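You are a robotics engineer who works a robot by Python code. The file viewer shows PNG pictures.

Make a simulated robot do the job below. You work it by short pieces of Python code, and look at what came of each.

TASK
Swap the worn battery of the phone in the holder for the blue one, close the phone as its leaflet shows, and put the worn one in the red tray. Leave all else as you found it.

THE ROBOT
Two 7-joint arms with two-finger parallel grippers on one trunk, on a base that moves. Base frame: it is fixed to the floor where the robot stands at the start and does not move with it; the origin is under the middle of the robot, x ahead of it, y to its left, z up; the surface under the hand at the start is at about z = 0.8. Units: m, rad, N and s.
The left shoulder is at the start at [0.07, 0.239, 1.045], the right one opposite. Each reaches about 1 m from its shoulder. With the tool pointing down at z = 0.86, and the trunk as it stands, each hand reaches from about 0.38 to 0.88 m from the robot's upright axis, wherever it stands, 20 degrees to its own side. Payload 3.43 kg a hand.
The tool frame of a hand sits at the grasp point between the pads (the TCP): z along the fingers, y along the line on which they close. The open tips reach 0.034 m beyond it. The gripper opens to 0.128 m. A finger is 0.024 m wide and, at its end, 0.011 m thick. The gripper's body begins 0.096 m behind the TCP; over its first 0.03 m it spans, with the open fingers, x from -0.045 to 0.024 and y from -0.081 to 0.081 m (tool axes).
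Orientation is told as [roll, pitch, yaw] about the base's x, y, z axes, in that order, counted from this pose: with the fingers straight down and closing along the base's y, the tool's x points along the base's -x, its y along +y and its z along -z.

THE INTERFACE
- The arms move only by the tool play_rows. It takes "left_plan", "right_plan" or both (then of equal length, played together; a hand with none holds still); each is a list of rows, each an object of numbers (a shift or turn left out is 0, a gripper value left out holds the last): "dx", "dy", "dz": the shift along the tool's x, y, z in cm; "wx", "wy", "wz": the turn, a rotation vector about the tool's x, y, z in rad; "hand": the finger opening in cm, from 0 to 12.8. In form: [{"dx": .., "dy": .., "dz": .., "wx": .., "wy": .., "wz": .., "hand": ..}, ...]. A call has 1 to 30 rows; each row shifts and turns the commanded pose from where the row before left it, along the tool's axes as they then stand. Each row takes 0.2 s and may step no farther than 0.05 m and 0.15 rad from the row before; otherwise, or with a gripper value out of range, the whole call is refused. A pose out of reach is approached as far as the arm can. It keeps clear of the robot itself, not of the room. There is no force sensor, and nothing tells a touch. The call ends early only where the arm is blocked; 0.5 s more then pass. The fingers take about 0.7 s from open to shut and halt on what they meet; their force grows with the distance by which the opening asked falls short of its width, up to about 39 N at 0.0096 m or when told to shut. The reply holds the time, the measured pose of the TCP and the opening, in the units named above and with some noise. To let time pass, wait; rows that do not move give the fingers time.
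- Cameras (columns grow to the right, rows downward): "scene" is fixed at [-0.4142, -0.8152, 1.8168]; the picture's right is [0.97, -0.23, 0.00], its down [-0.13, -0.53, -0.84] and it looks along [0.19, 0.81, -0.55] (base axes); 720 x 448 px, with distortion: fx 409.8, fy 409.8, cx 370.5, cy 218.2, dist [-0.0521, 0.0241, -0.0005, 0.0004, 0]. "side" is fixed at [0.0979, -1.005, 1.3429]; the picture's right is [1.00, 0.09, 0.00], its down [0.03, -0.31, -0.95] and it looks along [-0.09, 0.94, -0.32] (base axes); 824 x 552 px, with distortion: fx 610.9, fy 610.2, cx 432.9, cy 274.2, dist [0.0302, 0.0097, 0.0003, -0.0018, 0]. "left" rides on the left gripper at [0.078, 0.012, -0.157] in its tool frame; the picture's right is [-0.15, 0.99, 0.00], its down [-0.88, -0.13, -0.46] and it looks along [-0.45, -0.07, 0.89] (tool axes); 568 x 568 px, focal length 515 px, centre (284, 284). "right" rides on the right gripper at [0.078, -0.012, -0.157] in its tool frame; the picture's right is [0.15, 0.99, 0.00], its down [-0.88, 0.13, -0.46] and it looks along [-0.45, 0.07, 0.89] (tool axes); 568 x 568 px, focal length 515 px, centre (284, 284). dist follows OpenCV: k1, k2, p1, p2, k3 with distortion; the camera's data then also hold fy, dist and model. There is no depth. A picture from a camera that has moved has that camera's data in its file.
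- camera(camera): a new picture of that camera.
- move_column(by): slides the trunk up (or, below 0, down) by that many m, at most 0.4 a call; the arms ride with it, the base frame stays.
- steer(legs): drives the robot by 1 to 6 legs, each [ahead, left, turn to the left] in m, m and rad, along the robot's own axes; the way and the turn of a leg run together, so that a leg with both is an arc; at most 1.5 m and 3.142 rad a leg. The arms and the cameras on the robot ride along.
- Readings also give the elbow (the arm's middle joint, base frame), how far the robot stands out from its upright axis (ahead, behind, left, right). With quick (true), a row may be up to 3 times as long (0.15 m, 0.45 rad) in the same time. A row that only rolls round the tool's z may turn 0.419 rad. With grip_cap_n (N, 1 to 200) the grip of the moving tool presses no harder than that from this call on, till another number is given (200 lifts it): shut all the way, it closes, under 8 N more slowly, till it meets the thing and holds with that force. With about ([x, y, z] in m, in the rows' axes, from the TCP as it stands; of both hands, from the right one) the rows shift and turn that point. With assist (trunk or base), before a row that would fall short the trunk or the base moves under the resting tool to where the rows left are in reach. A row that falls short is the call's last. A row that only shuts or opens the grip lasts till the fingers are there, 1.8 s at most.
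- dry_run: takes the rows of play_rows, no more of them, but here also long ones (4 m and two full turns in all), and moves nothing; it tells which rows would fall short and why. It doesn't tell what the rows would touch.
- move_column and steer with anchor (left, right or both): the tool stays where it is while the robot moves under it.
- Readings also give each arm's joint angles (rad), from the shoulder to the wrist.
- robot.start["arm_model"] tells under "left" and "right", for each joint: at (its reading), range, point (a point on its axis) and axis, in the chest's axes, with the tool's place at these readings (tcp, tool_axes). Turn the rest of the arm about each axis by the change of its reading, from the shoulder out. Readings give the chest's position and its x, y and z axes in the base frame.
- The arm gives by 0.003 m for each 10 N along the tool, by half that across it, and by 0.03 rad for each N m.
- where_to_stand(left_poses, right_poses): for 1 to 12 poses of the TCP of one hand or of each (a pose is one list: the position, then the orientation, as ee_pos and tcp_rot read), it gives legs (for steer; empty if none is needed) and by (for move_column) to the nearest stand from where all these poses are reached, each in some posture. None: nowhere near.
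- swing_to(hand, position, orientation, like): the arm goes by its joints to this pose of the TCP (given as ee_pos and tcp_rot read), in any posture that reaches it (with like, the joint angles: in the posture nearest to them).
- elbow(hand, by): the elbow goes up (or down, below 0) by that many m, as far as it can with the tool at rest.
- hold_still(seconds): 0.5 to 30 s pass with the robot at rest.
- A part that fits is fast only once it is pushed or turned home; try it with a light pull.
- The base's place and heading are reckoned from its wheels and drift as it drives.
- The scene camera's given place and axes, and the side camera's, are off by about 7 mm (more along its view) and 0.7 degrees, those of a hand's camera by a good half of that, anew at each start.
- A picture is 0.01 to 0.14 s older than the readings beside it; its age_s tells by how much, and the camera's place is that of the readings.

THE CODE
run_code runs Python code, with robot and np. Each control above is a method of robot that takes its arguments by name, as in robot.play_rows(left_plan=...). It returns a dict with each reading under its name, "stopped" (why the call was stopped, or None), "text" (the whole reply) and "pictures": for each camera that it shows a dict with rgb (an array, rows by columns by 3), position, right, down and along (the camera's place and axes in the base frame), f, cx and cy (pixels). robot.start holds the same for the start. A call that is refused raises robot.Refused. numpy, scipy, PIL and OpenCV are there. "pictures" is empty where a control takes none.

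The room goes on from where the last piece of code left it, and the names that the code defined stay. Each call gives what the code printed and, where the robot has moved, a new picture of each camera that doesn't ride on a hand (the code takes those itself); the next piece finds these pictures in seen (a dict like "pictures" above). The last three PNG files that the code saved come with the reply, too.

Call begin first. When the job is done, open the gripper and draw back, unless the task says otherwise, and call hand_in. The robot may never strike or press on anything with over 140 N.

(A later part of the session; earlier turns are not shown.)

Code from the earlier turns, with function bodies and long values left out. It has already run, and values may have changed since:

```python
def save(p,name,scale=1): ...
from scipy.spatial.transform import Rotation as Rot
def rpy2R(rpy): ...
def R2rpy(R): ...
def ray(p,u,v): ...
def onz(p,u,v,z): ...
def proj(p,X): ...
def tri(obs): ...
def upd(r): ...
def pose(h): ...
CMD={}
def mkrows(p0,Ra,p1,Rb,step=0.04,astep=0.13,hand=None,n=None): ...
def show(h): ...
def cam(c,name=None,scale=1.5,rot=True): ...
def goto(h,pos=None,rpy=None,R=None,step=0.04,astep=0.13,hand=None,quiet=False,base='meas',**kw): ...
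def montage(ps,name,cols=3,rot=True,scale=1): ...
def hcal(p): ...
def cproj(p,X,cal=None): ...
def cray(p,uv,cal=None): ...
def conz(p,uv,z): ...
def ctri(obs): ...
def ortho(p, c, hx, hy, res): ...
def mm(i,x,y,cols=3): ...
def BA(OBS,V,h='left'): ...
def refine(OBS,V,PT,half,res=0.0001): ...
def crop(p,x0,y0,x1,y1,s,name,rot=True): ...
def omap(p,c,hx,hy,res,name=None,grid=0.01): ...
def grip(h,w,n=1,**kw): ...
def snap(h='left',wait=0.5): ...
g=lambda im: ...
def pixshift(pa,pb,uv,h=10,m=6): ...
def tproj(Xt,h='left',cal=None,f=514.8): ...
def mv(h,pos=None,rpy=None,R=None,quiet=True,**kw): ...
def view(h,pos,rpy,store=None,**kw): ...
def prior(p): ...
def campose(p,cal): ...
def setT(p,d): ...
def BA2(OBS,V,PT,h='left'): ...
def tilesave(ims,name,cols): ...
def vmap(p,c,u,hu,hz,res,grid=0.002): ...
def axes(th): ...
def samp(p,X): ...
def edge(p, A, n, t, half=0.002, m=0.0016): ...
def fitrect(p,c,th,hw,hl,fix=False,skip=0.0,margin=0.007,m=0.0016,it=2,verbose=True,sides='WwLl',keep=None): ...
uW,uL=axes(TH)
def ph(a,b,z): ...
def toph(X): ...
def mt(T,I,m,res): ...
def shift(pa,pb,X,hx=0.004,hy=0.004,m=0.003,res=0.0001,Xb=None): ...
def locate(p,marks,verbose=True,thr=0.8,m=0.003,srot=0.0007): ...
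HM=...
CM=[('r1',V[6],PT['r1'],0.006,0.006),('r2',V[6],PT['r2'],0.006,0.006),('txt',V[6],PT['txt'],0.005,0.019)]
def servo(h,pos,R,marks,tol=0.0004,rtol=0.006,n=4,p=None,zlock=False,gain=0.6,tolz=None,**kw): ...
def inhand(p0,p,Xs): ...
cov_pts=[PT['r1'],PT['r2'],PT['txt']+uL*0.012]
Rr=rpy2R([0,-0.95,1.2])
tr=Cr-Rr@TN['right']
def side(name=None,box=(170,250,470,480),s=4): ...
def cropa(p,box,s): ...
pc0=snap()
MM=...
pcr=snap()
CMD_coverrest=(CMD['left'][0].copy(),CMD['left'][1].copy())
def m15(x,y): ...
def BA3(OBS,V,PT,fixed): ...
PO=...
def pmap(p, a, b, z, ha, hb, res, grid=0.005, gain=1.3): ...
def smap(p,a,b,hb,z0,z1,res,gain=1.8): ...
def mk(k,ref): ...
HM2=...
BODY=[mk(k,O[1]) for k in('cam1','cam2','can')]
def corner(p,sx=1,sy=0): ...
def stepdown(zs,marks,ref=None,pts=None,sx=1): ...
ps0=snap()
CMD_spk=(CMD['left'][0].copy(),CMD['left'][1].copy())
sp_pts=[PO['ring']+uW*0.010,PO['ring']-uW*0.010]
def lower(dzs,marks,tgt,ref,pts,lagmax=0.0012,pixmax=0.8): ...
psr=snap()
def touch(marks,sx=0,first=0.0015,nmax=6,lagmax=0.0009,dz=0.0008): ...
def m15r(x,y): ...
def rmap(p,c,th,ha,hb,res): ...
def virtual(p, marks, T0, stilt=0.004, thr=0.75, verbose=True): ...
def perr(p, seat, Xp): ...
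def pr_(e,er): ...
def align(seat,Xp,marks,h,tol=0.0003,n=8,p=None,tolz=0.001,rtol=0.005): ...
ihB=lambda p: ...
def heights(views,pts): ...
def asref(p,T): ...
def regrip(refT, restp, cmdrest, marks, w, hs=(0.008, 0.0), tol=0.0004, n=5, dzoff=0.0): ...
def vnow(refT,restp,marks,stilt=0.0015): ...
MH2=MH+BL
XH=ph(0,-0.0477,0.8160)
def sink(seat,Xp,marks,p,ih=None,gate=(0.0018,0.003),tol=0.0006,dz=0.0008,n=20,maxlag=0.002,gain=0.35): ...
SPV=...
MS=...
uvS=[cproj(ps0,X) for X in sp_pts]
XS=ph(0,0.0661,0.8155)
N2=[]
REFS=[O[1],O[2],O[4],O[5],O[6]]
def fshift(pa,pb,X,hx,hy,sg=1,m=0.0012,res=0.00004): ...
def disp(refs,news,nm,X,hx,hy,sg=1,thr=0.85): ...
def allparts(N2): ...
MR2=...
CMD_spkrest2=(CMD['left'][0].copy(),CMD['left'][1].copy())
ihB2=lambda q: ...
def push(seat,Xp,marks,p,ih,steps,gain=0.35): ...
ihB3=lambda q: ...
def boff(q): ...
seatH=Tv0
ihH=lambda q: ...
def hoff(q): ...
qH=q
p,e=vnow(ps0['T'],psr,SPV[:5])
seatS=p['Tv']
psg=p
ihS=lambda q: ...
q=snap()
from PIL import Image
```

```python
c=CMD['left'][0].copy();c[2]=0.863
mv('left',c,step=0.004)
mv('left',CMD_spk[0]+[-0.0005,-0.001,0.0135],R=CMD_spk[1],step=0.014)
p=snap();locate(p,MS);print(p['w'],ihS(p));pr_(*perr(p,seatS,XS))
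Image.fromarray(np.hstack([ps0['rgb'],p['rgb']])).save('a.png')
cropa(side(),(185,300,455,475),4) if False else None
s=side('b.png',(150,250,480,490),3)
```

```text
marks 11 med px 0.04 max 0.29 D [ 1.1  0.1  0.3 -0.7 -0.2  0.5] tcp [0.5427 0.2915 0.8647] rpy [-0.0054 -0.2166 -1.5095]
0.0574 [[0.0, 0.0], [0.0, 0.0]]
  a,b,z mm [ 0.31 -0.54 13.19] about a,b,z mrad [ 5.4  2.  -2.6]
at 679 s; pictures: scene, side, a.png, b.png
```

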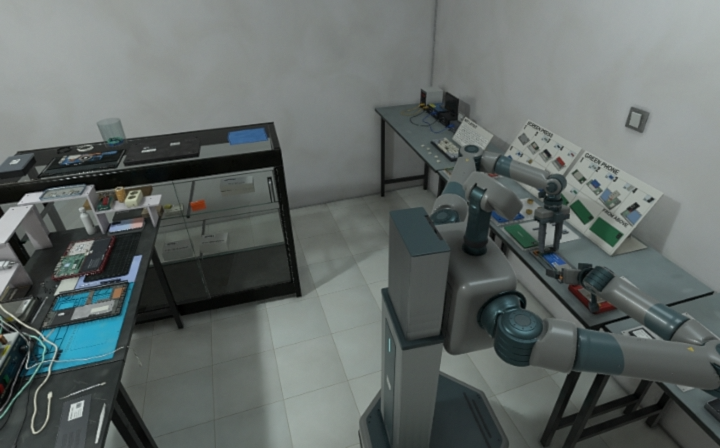

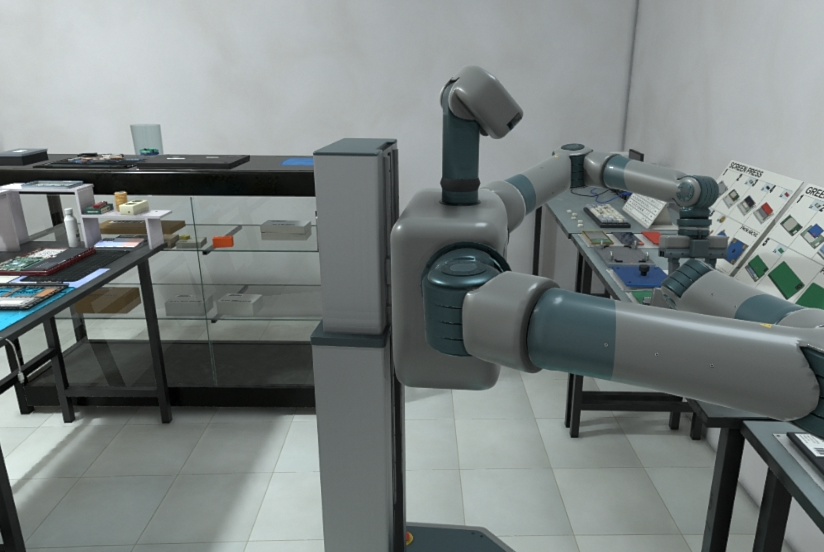

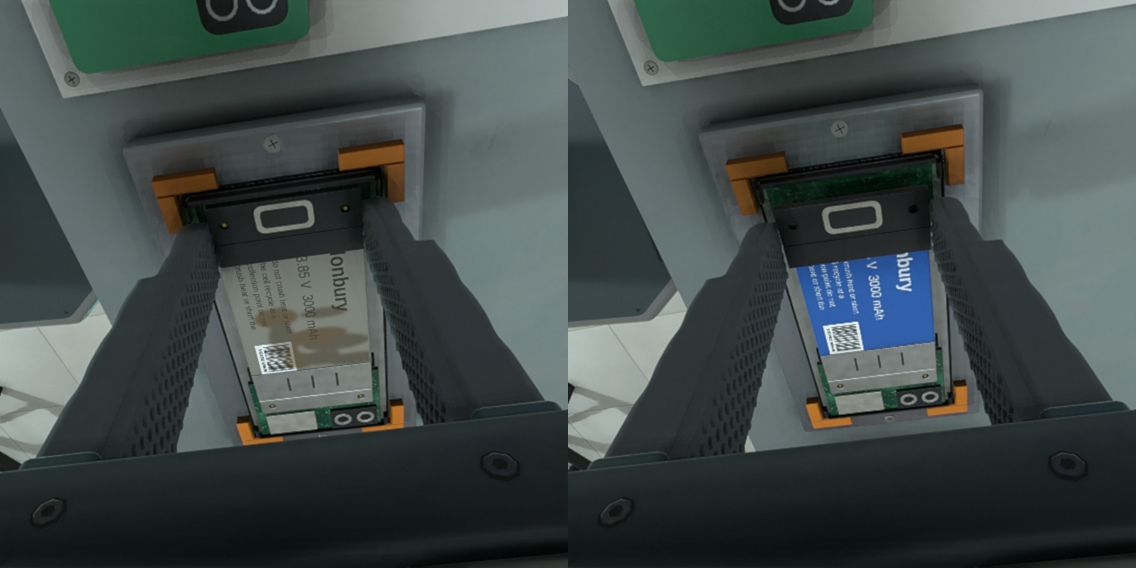

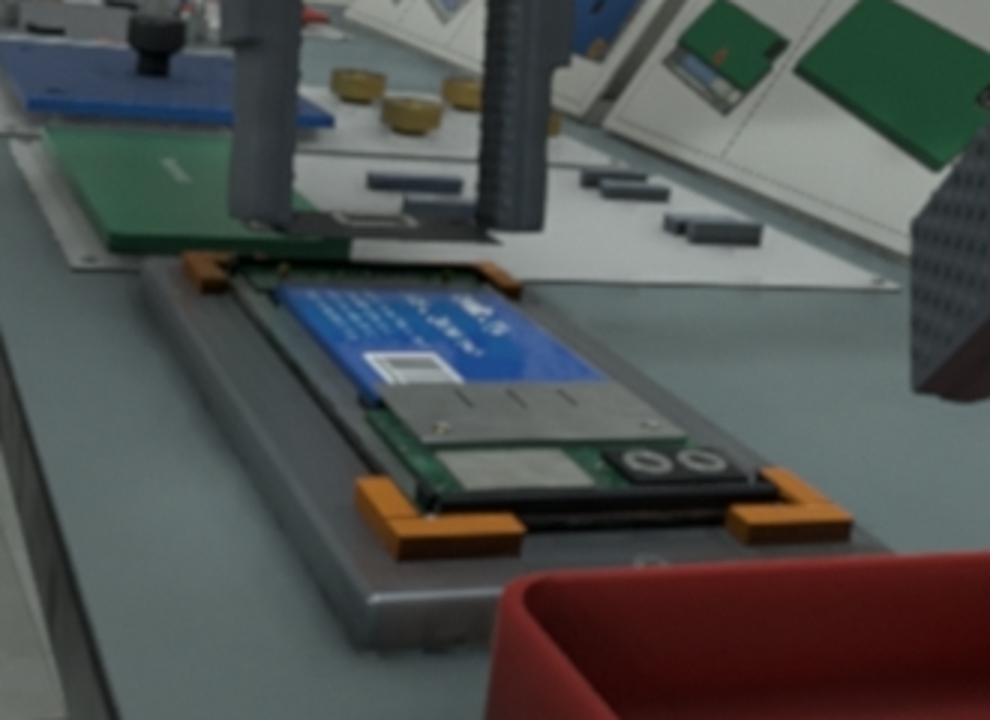

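```python
print('seatS - ps0', ((seatS[0]-ps0['T'][0])*1000).round(2), (Rot.from_matrix(seatS[1]@ps0['T'][1].T).as_rotvec()*1000).round(1))
seatS0=seatS
seatS=(seatS0[0]-0.00025*uL-np.array([0,0,0.00035]),seatS0[1])
p=align(seatS,XS,MS,0.0045,p=p,tol=0.0003,n=8)
print(p['w'],ihS(p))
Image.fromarray(np.hstack([np.array(Image.fromarray(x['rgb'][130:290,160:420]).resize((780,480),Image.LANCZOS)) for x in (ps0,p)])).save('a.png')
s=side('b.png',(190,290,370,380),6)
```

```text
seatS - ps0 [-0.04  0.92  0.92] [ 0.1  0.3 -0.6]
  a,b,z mm [ 0.31 -0.29 13.54] about a,b,z mrad [ 5.4  2.  -2.6]
  a,b,z mm [ 0.57 -0.54  4.78] about a,b,z mrad [ 6.4  1.  -2.7]
  a,b,z mm [0.32 0.51 4.47] about a,b,z mrad [ 6.4  0.4 -2.4]
  a,b,z mm [-0.29 -0.41  4.19] about a,b,z mrad [-5.1 -4.2 -2.3]
  a,b,z mm [-0.26 -0.48  4.14] about a,b,z mrad [-5.4 -4.2 -2.6]
  a,b,z mm [-0.68  0.49  4.9 ] about a,b,z mrad [ 4.6  3.9 -2.8]
  a,b,z mm [-0.04  0.14  4.69] about a,b,z mrad [ 4.   2.7 -2.5]
0.0574 [[0.0, 0.0], [0.0, 0.0]]
at 685 s; pictures: scene, side, a.png, b.png
```

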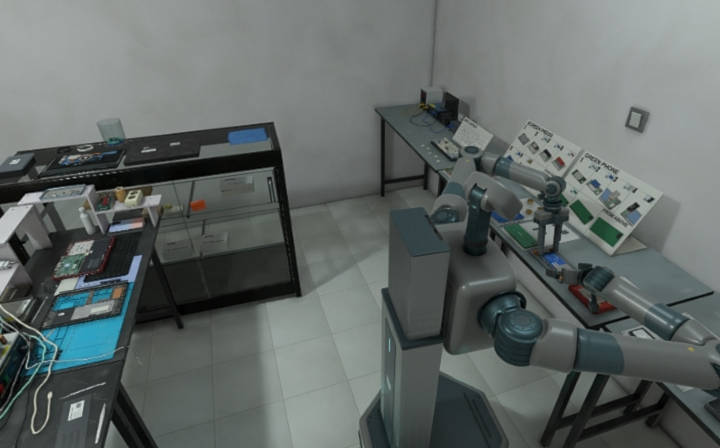

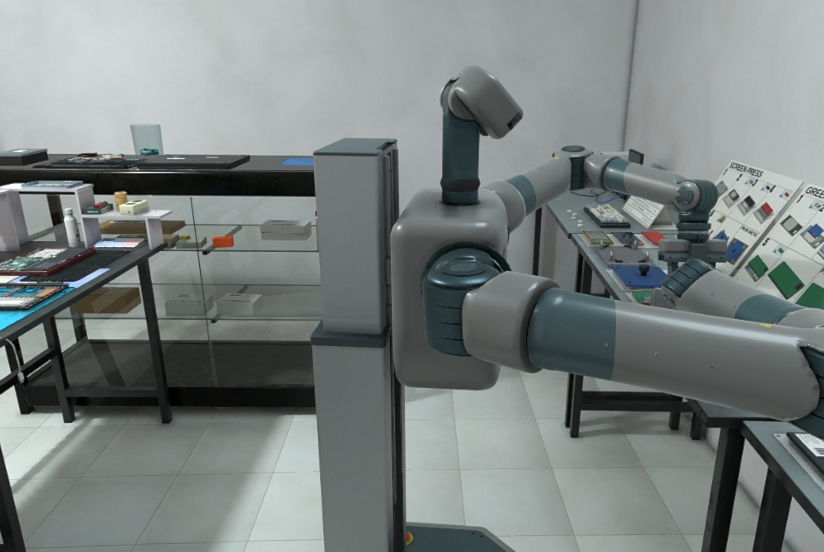

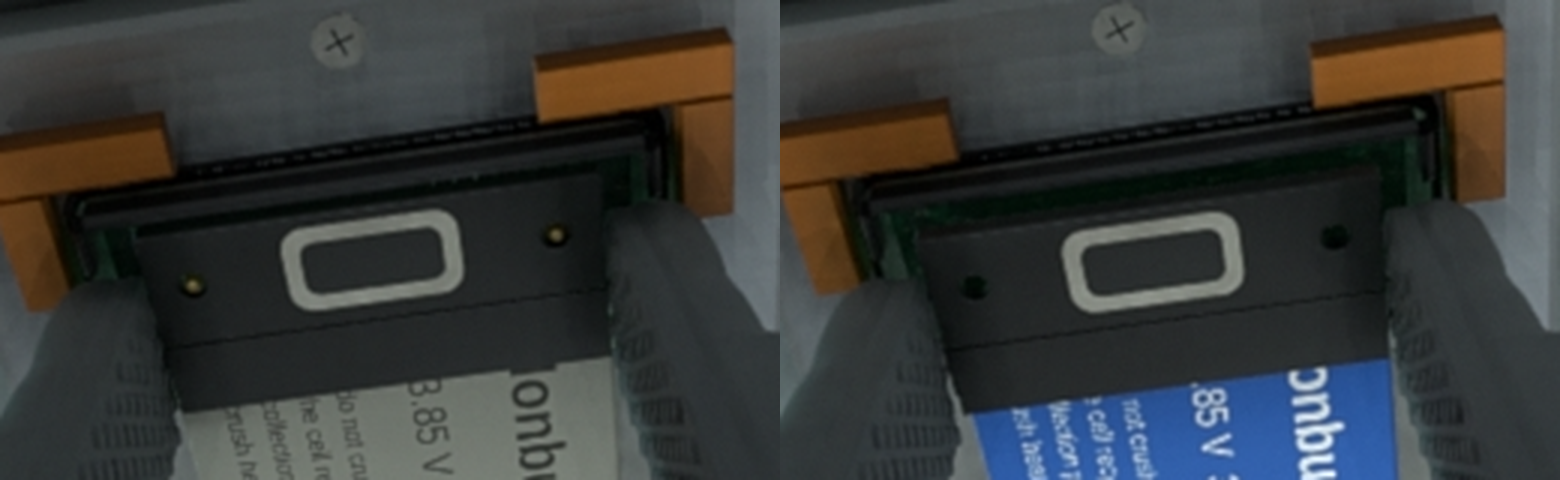

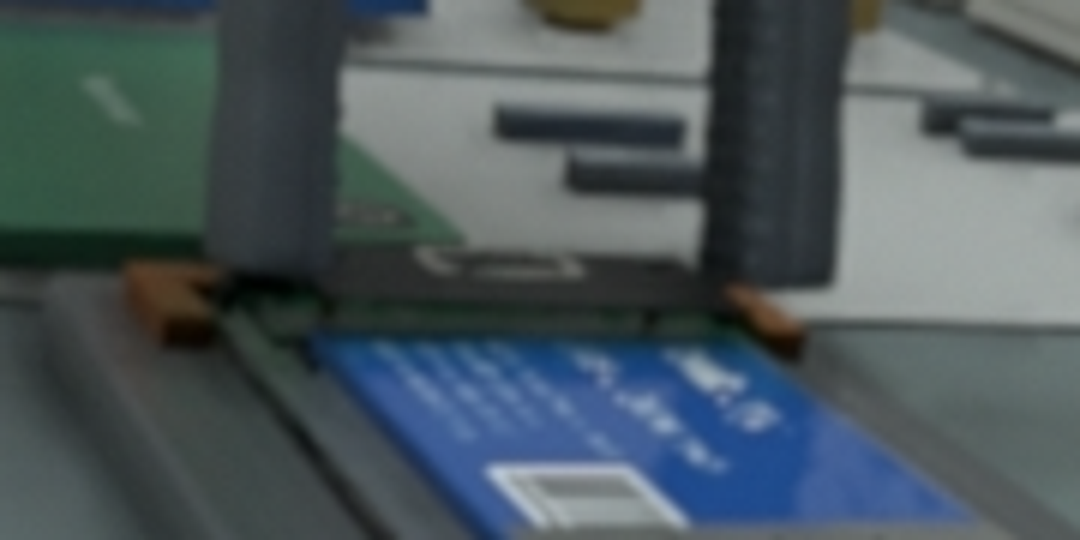

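```python
p=sink(seatS,XS,MS,p,ihS,gate=(0.0022,0.0040),tol=0.0005,dz=0.0008,n=12)
print(fshift(ps0,p,PO['ring'],0.012,0.0075))
Image.fromarray(np.hstack([np.array(Image.fromarray(x['rgb'][130:290,160:420]).resize((780,480),Image.LANCZOS)) for x in (ps0,p)])).save('a.png')
s=side('b.png',(190,290,370,380),6)
```

```text
a,b,z mm [-0.03  0.16  4.7 ] about a,b,z mrad [ 4.1  2.7 -2.5]
      lag 0.82 0.0574 [[0.0, 0.0], [0.0, 0.0]]
  a,b,z mm [ 0.33 -0.07  3.33] about a,b,z mrad [ 4.3  2.8 -2.8]
      lag 0.24 0.0574 [[0.0, 0.0], [0.0, 0.0]]
  a,b,z mm [ 0.04 -0.03  2.07] about a,b,z mrad [ 4.3  3.5 -2.9]
      lag -0.21 0.0574 [[0.0, 0.0], [0.0, 0.0]]
  a,b,z mm [ 0.24 -0.17  0.96] about a,b,z mrad [ 4.7  2.9 -2.8]
      lag -0.53 0.0574 [[0.0, 0.0], [0.0, 0.0]]
  a,b,z mm [ 0.23 -0.16  0.96] about a,b,z mrad [ 4.3  2.9 -2.7]
      lag 0.27 0.0574 [[0.0, 0.0], [0.0, 0.0]]
  a,b,z mm [0.07 0.1  0.14] about a,b,z mrad [ 3.   0.7 -3. ]
      lag 0.26 0.0574 [[0.0, 0.0], [0.0, 0.0]]
down
(array([ 8.00000000e-05, -2.16840434e-19]), 0.9979302883148193)
at 691 s; pictures: scene, side, a.png, b.png
```

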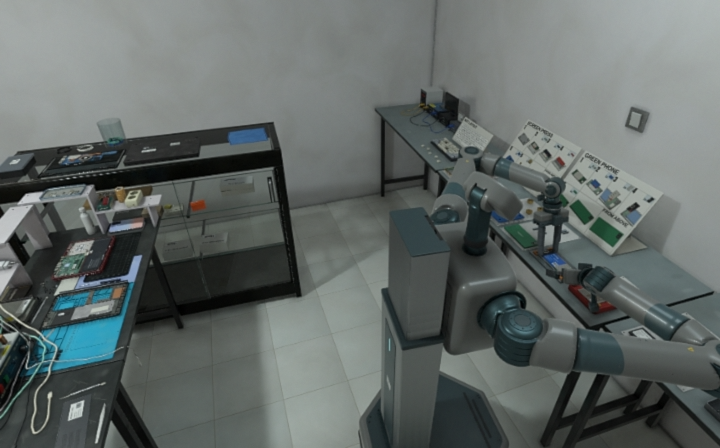

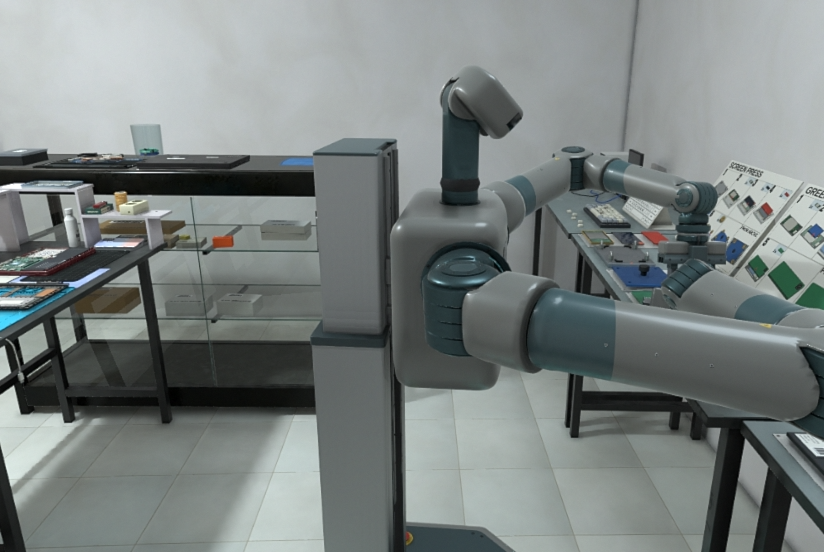

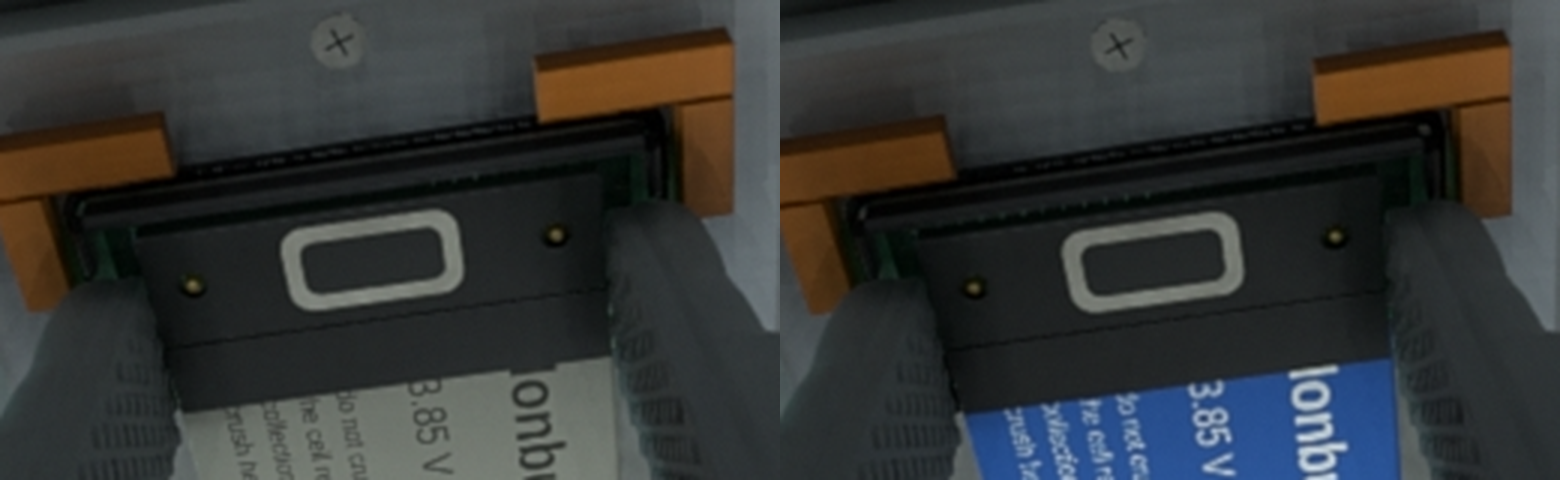

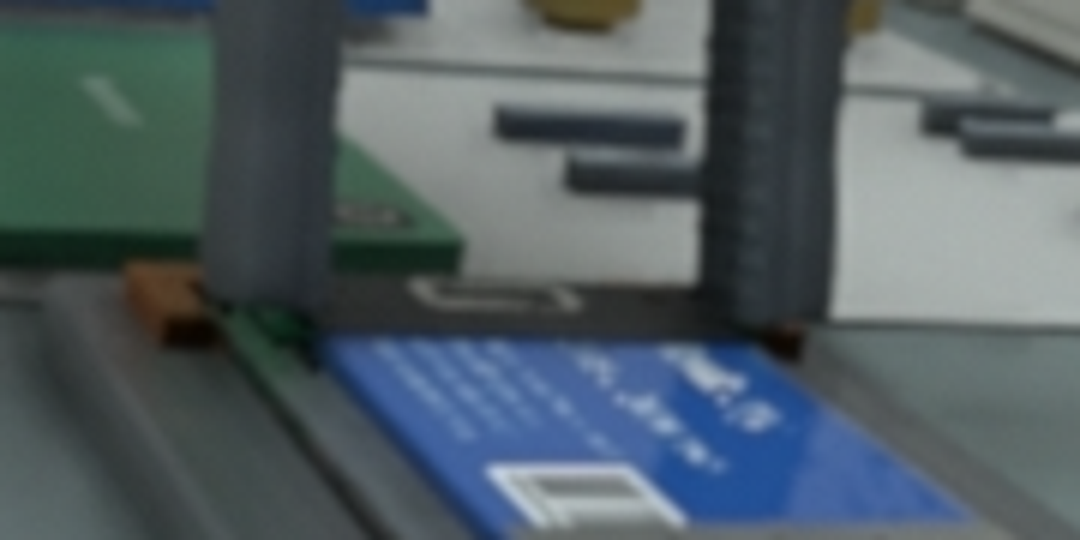

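```python
for k in range(3):
    p=push(seatS,XS,MS,p,ihS,[0.0008],gain=0.35)
    print('   ring',fshift(ps0,p,PO['ring'],0.012,0.0075))
Image.fromarray(np.hstack([np.array(Image.fromarray(x['rgb'][130:290,160:420]).resize((780,480),Image.LANCZOS)) for x in (ps0,p)])).save('a.png')
```

```text
a,b,z mm [0.02 0.04 0.29] about a,b,z mrad [ 4.9 -1.1 -7.5]
      true-cmd [0.32 2.12 3.08] 0.0574 [[-0.125, -0.375], [0.0, -0.125]]
   ring (array([-2.16840434e-19, -4.00000000e-05]), 0.9976428151130676)
  a,b,z mm [0.02 0.03 0.16] about a,b,z mrad [ 1.7 -1.4 -5.5]
      true-cmd [0.3  2.22 3.76] 0.0574 [[0.0, -0.125], [0.0, 0.0]]
   ring (array([ 4.e-05, -4.e-05]), 0.9976141452789307)
  a,b,z mm [0.03 0.06 0.17] about a,b,z mrad [ 2.  -1.  -5.3]
      true-cmd [0.33 2.24 4.57] 0.0574 [[0.0, -0.125], [0.0, 0.0]]
   ring (array([ 4.00000000e-05, -2.16840434e-19]), 0.9975812435150146)
at 694 s; pictures: scene, side, a.png
```

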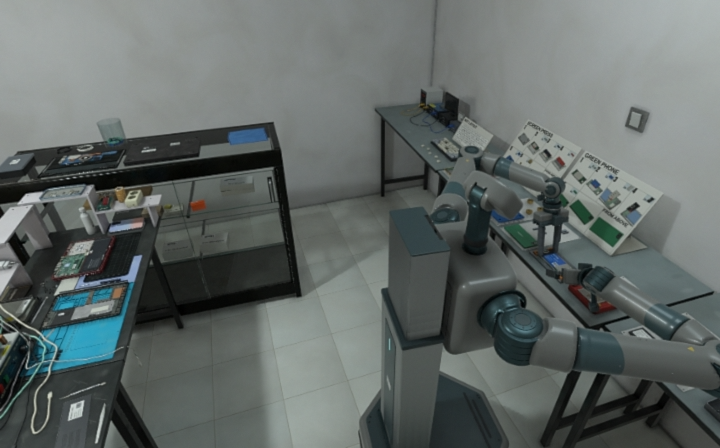

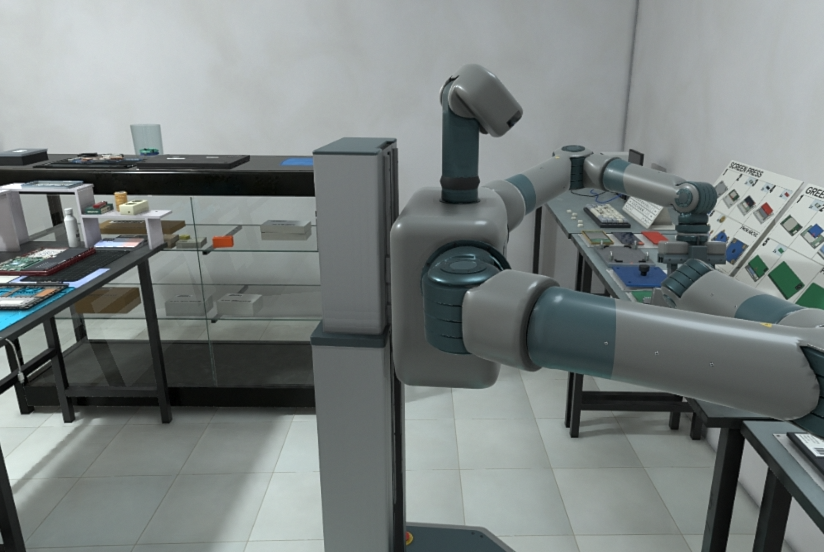

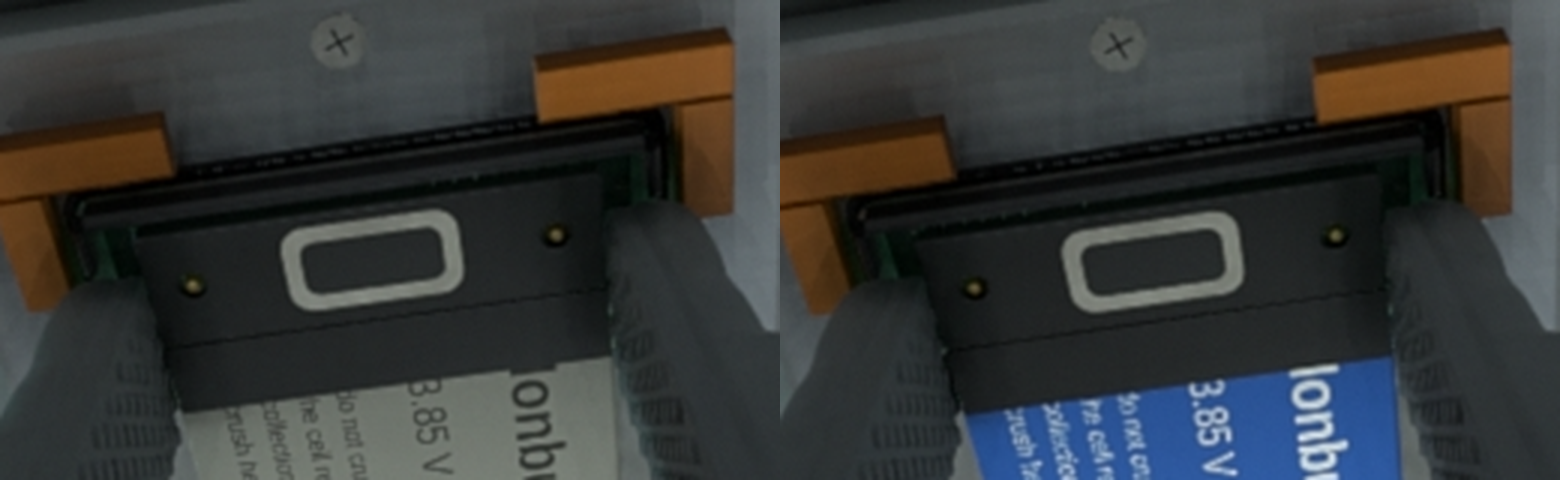

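```python
mv('left',CMD['left'][0]+[0,0,0.0017],step=0.001)
p=snap();locate(p,MS,verbose=False);print('true-cmd',((p['T'][0]-CMD['left'][0])*1000).round(2),fshift(ps0,p,PO['ring'],0.012,0.0075))
grip('left',6.3)
p=snap();locate(p,MS,verbose=False);print(p['w'],fshift(ps0,p,PO['ring'],0.012,0.0075))
mv('left',CMD['left'][0]+[0,0,0.009],step=0.002)
p=snap();locate(p,MS,verbose=False);print(p['w'],fshift(ps0,p,PO['ring'],0.012,0.0075))
Image.fromarray(p['rgb']).save('a.png')
```

```text
true-cmd [0.3  2.22 2.92] (array([-2.16840434e-19, -4.00000000e-05]), 0.9976699352264404)
0.0634 (array([ 8.e-05, -4.e-05]), 0.9979990124702454)
0.0634 (array([ 8.00000000e-05, -2.16840434e-19]), 0.997728168964386)
at 698 s; pictures: scene, side, a.png
```

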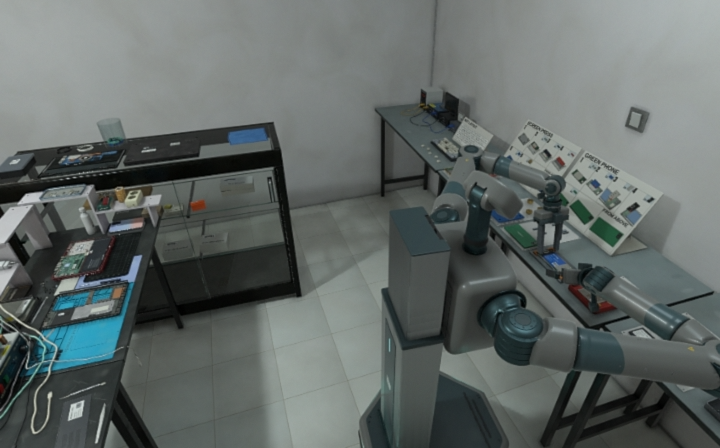

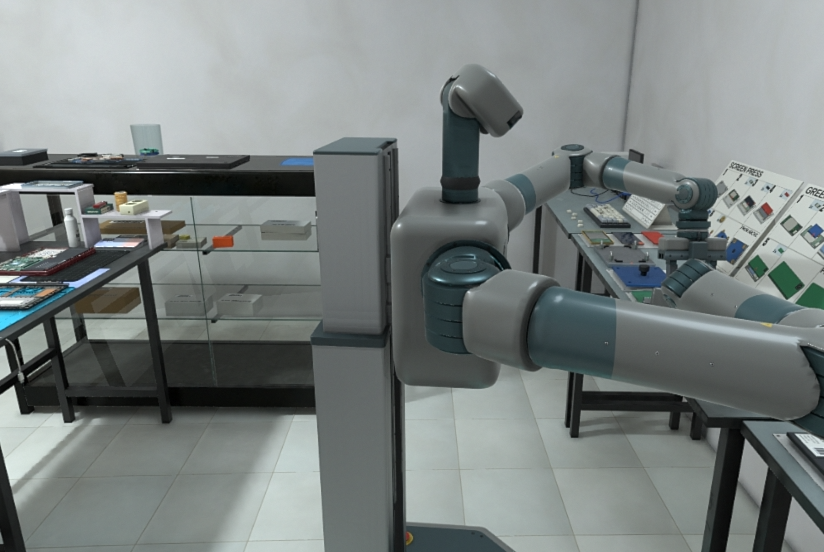

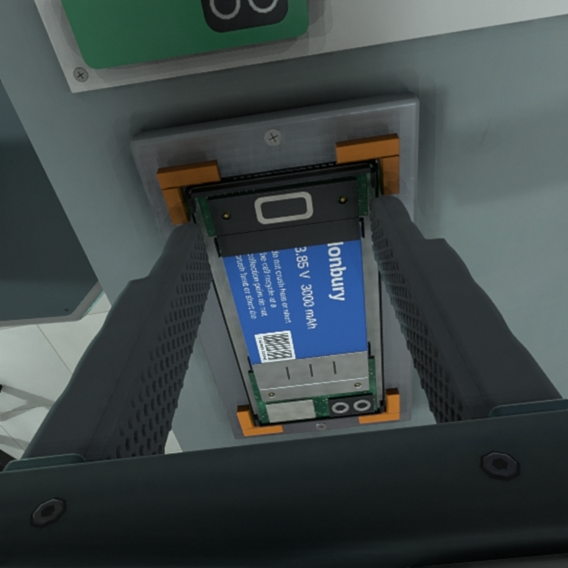

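```python
print([(q['cp'].round(4),R2rpy(q['cR']).round(3),q['w']) for q in N2])
mv('left',CMD['left'][0]+[0,0,0.015],step=0.008)
mv('right',tr+[-0.02,-0.06,0.03],R=Rr)
N3=[]
for q0,ref in zip(N2,REFS):
    mv('left',q0['cp'],R=q0['cR'],hand=min(12.8,q0['w']*100),step=0.03)
    q=snap();q['cp'],q['cR']=CMD['left']
    locate(q,[(m[0],ref)+m[2:] for m in HM2+BODY]);N3.append(q)
allparts(N3)
montage(N3,'a.png',3)
```

```text
[(array([0.5444, 0.2585, 0.868 ]), array([ 0.   ,  0.   , -1.507]), 0.1276), (array([0.5476, 0.2086, 0.868 ]), array([ 0.   ,  0.   , -1.507]), 0.1276), (array([0.5463, 0.2286, 0.885 ]), array([0.   , 0.   , 0.064]), 0.1276), (array([0.5338, 0.2679, 0.875 ]), array([ 0.   , -0.65 ,  0.064]), 0.1276), (array([0.5382, 0.198 , 0.875 ]), array([ 0.   , -0.65 ,  0.064]), 0.1276)]
 marks 17 med px 0.01 max 0.24 D [ 0.3 -0.3  0.1 -0.4 -0.1  0.3] tcp [0.5452 0.2604 0.8708] rpy [ 2.1000e-03 -1.3000e-03 -1.5053e+00]
 marks 11 med px 0.02 max 0.19 D [ 0.4  0.4  0.2  0.1 -0.   1.2] tcp [0.5494 0.2112 0.8688] rpy [-4.0000e-04  3.3000e-03 -1.5053e+00]
 marks 13 med px 0.04 max 1.36 D [ 0.2 -0.1 -0.2  0.   0.   0.3] tcp [0.5466 0.2316 0.8865] rpy [0.0008 0.0015 0.0625]
 marks 11 med px 0.04 max 0.26 D [ 0.  -0.   0.4  0.7  0.1 -1.6] tcp [0.5342 0.271  0.8759] rpy [ 0.0019 -0.6504  0.0625]
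 marks 12 med px 0.03 max 0.09 D [-1.1  0.6 -0.2  0.   0.2 -0.2] tcp [0.539  0.2002 0.8755] rpy [ 0.0039 -0.6493  0.0622]
cam1 [ 0.01 -0.01 -0.02] 5 res 0.03
can [-0.01 -0.03 -0.03] 4 res 0.03
slotA [-0.01  0.02 -0.02] 5 res 0.06
slotB [ 0.   -0.03 -0.03] 5 res 0.06
shcornA [-0.01  0.04  0.  ] 5 res 0.07
shcornB [ 0.02 -0.11 -0.06] 4 res 0.12
shlineA [ 0.04  0.03 -0.09] 5 res 0.11
shlineB [ 0.02 -0.04 -0.04] 5 res 0.12
ringA [ 0.02 -0.05 -0.03] 4 res 0.03
ringB [ 0.02  0.02 -0.05] 4 res 0.04
ury [ 0.   -0.03  0.01] 5 res 0.05
lonb [ 0.04 -0.03 -0.02] 5 res 0.04
3.85 [ 0.04 -0.02 -0.03] 4 res 0.03
txt [0.02 0.04 0.02] 3 res 0.02
at 711 s; pictures: scene, side, a.png
```

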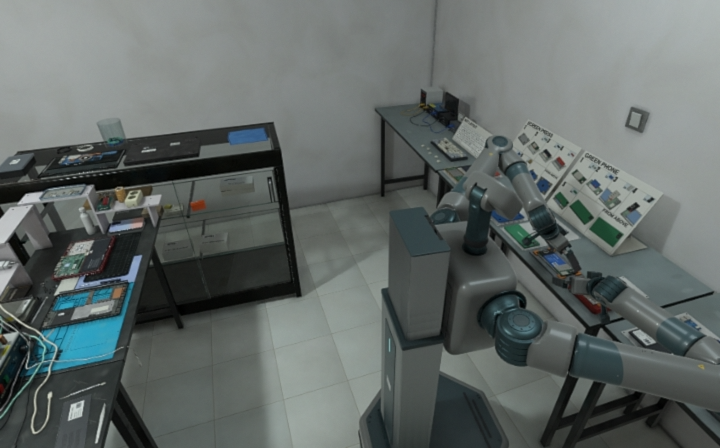

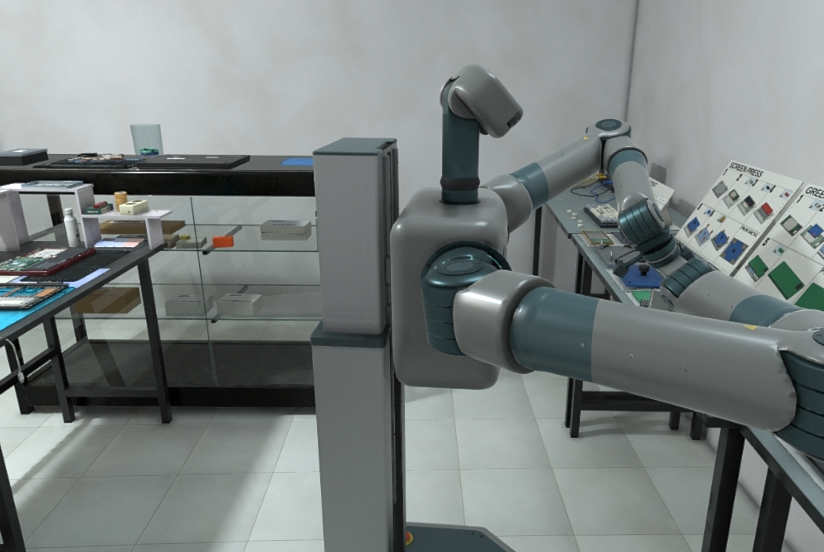

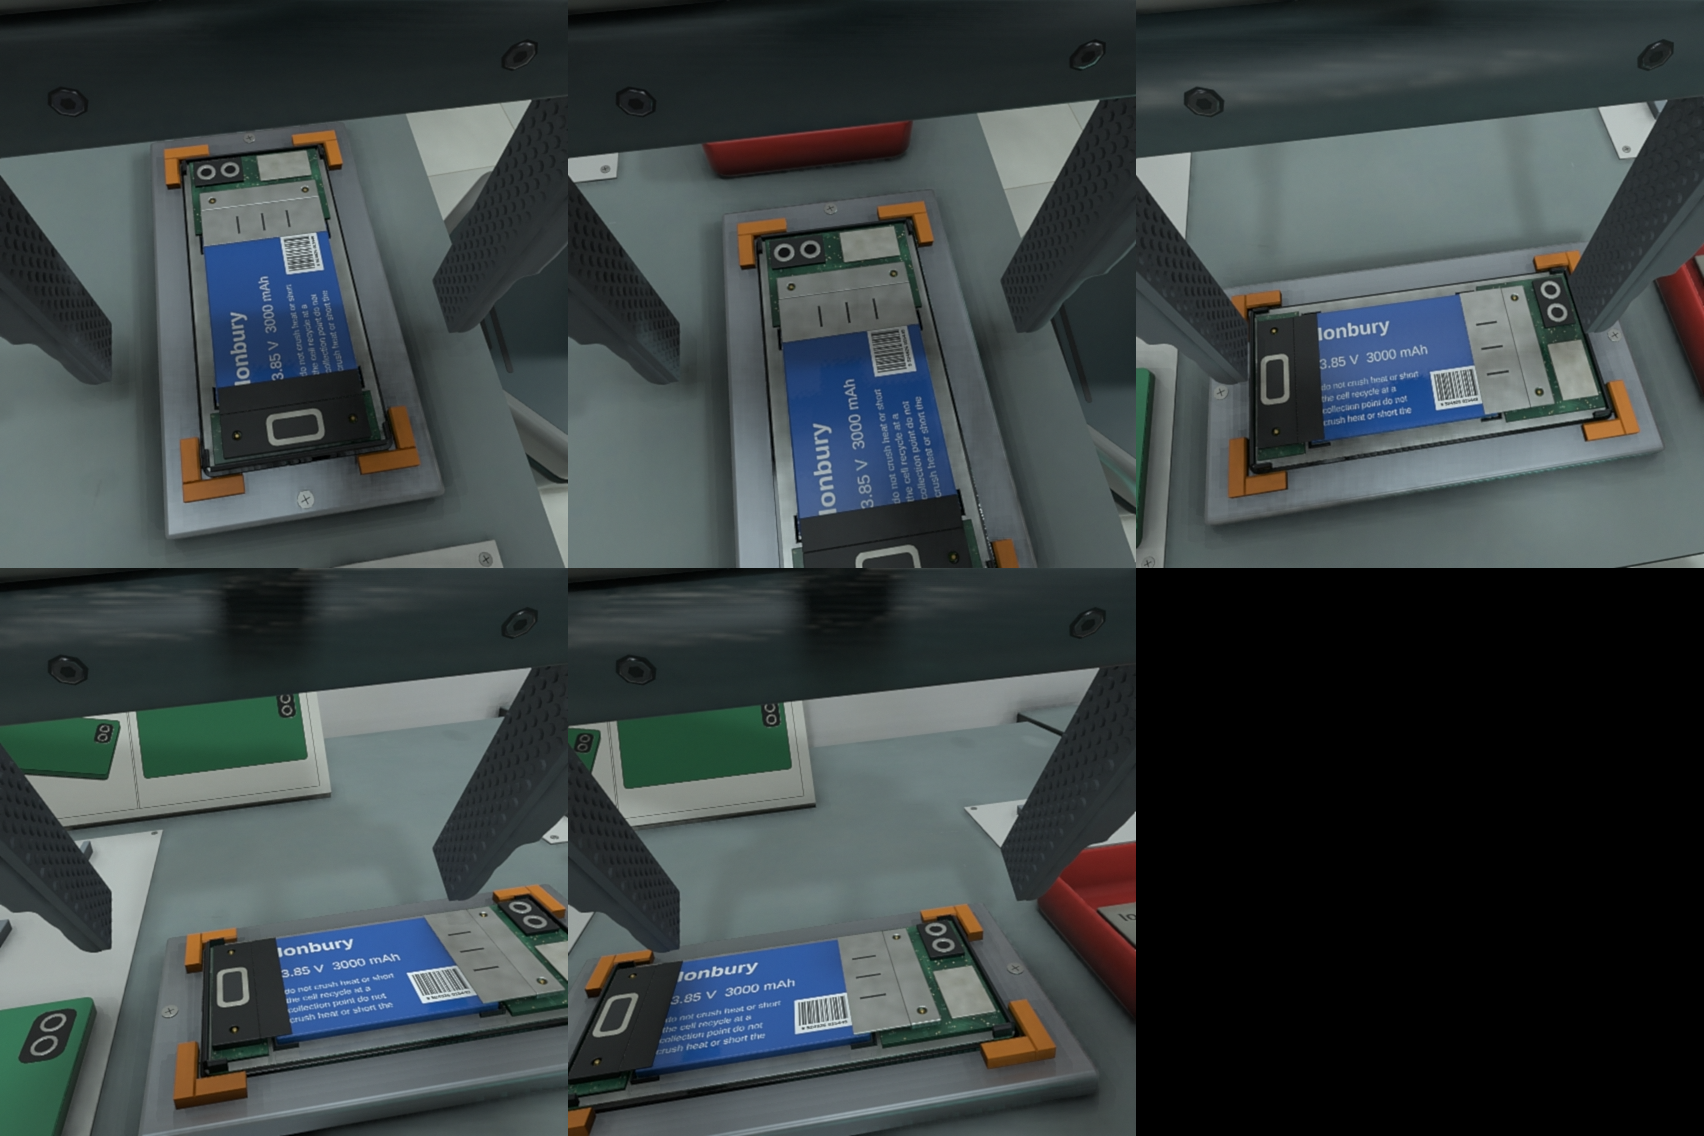

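```python
mv('left',[0.56,0.36,0.99],[0,-0.85,0.064],step=0.035)
q=snap()
Image.fromarray(np.ascontiguousarray(q['rgb'][::-1,::-1])).resize((1136,1136),Image.LANCZOS).save('a.png')
Image.fromarray(np.hstack([pc0['rgb'],pcr['rgb']])).save('b.png')
print([m[0] for m in CM],[m[0] for m in HM],[m[0] for m in HM2],[m[0] for m in MM],cov_pts)
print(pc0['T'],pcr['T'],pc0['w'],pcr['w'])
```

```text
['r1', 'r2', 'txt'] ['sR', 'sL', 'c11', 'e11', 'f11', 'c1-1', 'e1-1', 'f1-1', 'c-11', 'e-11', 'f-11', 'c-1-1', 'e-1-1', 'f-1-1'] ['sR', 'sL', 'c11', 'e11', 'f11', 'c1-1', 'e1-1', 'f1-1', 'c-11', 'e-11', 'f-11', 'c-1-1', 'e-1-1', 'f-1-1'] ['sM', 'sM2', 'bar', 'ion', 'sL', 'sM3', 't1', 't2', 't1b', 't2b', 't3', 't4'] [array([0.57476961, 0.16471633, 0.81936722]), array([0.56298511, 0.16405106, 0.81935005]), array([0.54453769, 0.25078078, 0.81920117])]
(array([0.54625688, 0.22898228, 0.84819013]), array([[-6.52494656e-02,  9.97866631e-01, -2.16638255e-03],
       [ 9.97868949e-01,  6.52487465e-02, -4.01031896e-04],
       [-2.58822601e-04, -2.18793299e-03, -9.99997573e-01]])) (array([0.51263539, 0.43134751, 0.83982314]), array([[-0.06515076,  0.99787457, -0.001315  ],
       [ 0.99787408,  0.06514844, -0.00173161],
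       [-0.00164226, -0.00142502, -0.99999764]])) 0.0751 0.0751
at 714 s; pictures: scene, side, a.png, b.png
```

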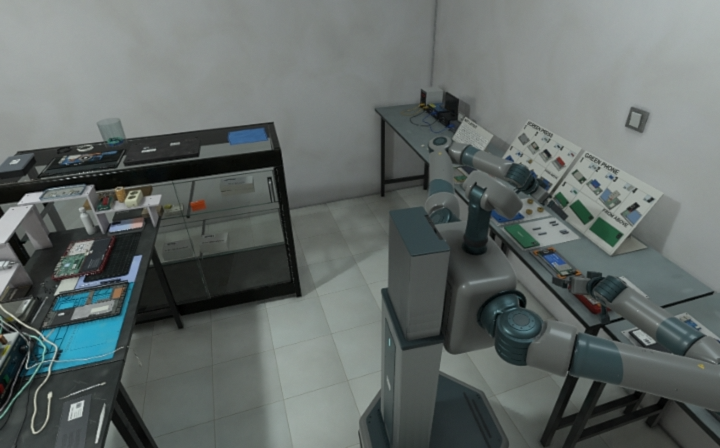

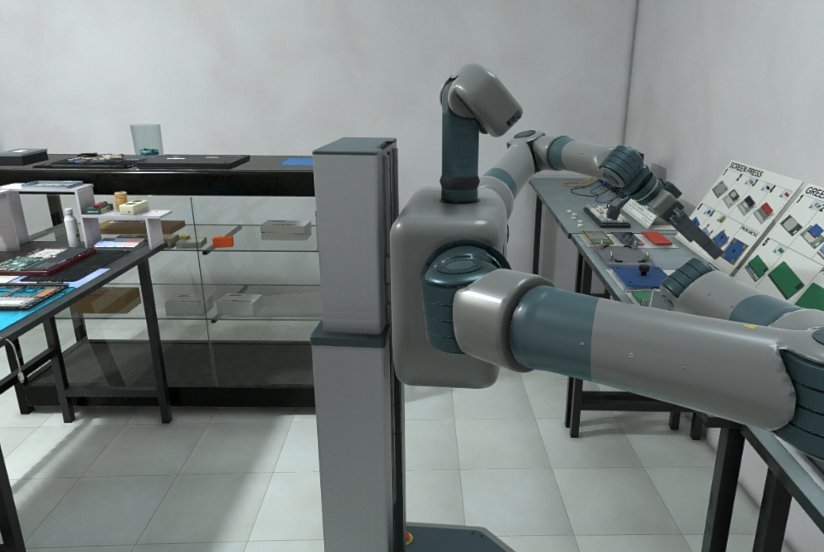

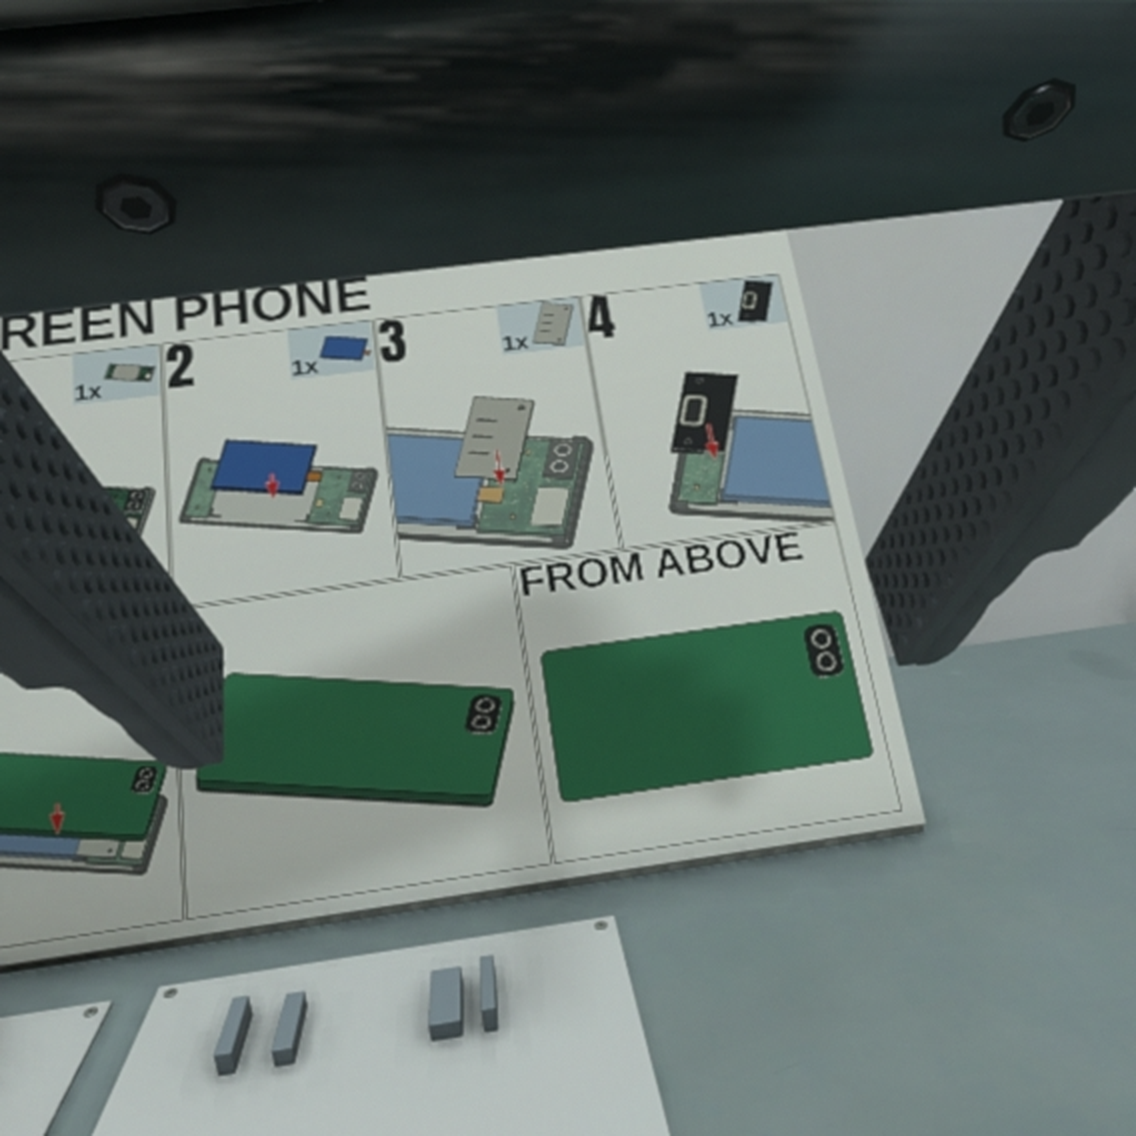

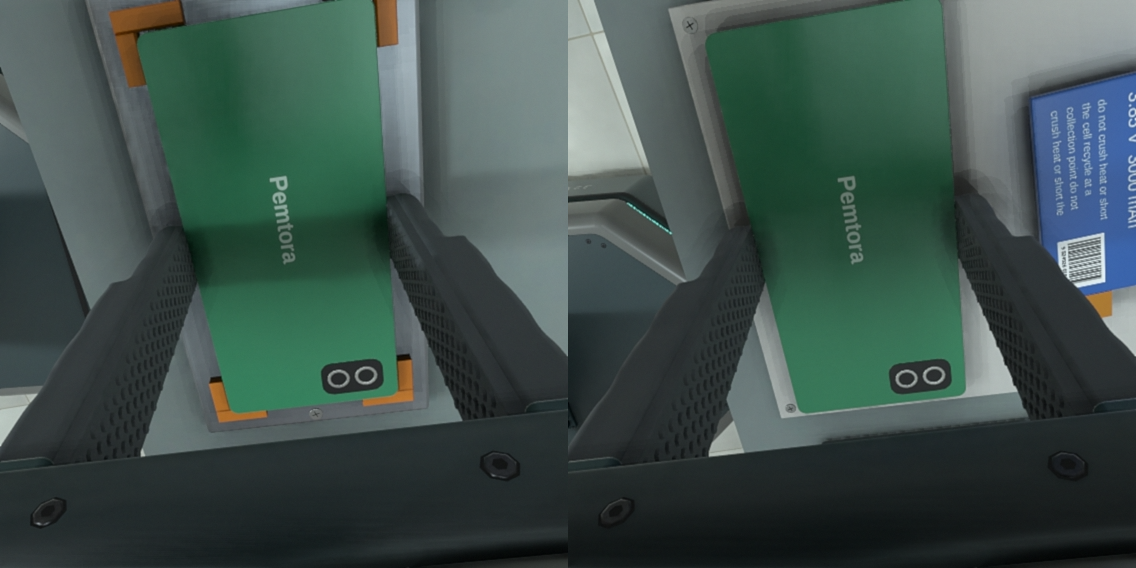

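```python
mv('left',CMD_coverrest[0]+[0,0,0.08],R=CMD_coverrest[1],step=0.035,hand=9.0)
mv('right',tr+[0,0,0.01],R=Rr)
CMc=[(m[0],pc0)+tuple(m[2:]) for m in CM]
p=regrip(pc0['T'],pcr,CMD_coverrest,CMc,9.0,tol=0.0005)
Image.fromarray(np.hstack([pcr['rgb'],p['rgb']])).save('a.png')
print(CMD['left'][0],p['tp'])
```

```text
a,b,z mm [ 1.5   2.75 -0.72] about a,b,z mrad [-0.3  0.3 -2.2]
  a,b,z mm [ 0.88  1.93 -0.  ] about a,b,z mrad [-0.5 -0.5 -2.3]
  a,b,z mm [ 0.32  1.06 -0.31] about a,b,z mrad [-0.5 -0.7 -2.7]
  a,b,z mm [ 0.75 -0.12  0.49] about a,b,z mrad [ 0.  -0.3 -2.8]
  a,b,z mm [-1.28  0.31 -0.21] about a,b,z mrad [-0.6 -0.6 -2.2]
  a,b,z mm [ 0.05 -1.19 -0.41] about a,b,z mrad [ 0.7 -1.9 -2.5]
  a,b,z mm [ 0.02 -1.03 -0.29] about a,b,z mrad [ 0.7 -1.9 -2.5]
  a,b,z mm [0.05 0.02 0.32] about a,b,z mrad [-0.  -0.5 -2.5]
[0.51239375 0.42871924 0.83837834] [0.5139 0.4303 0.8399]
at 729 s; pictures: scene, side, a.png
```

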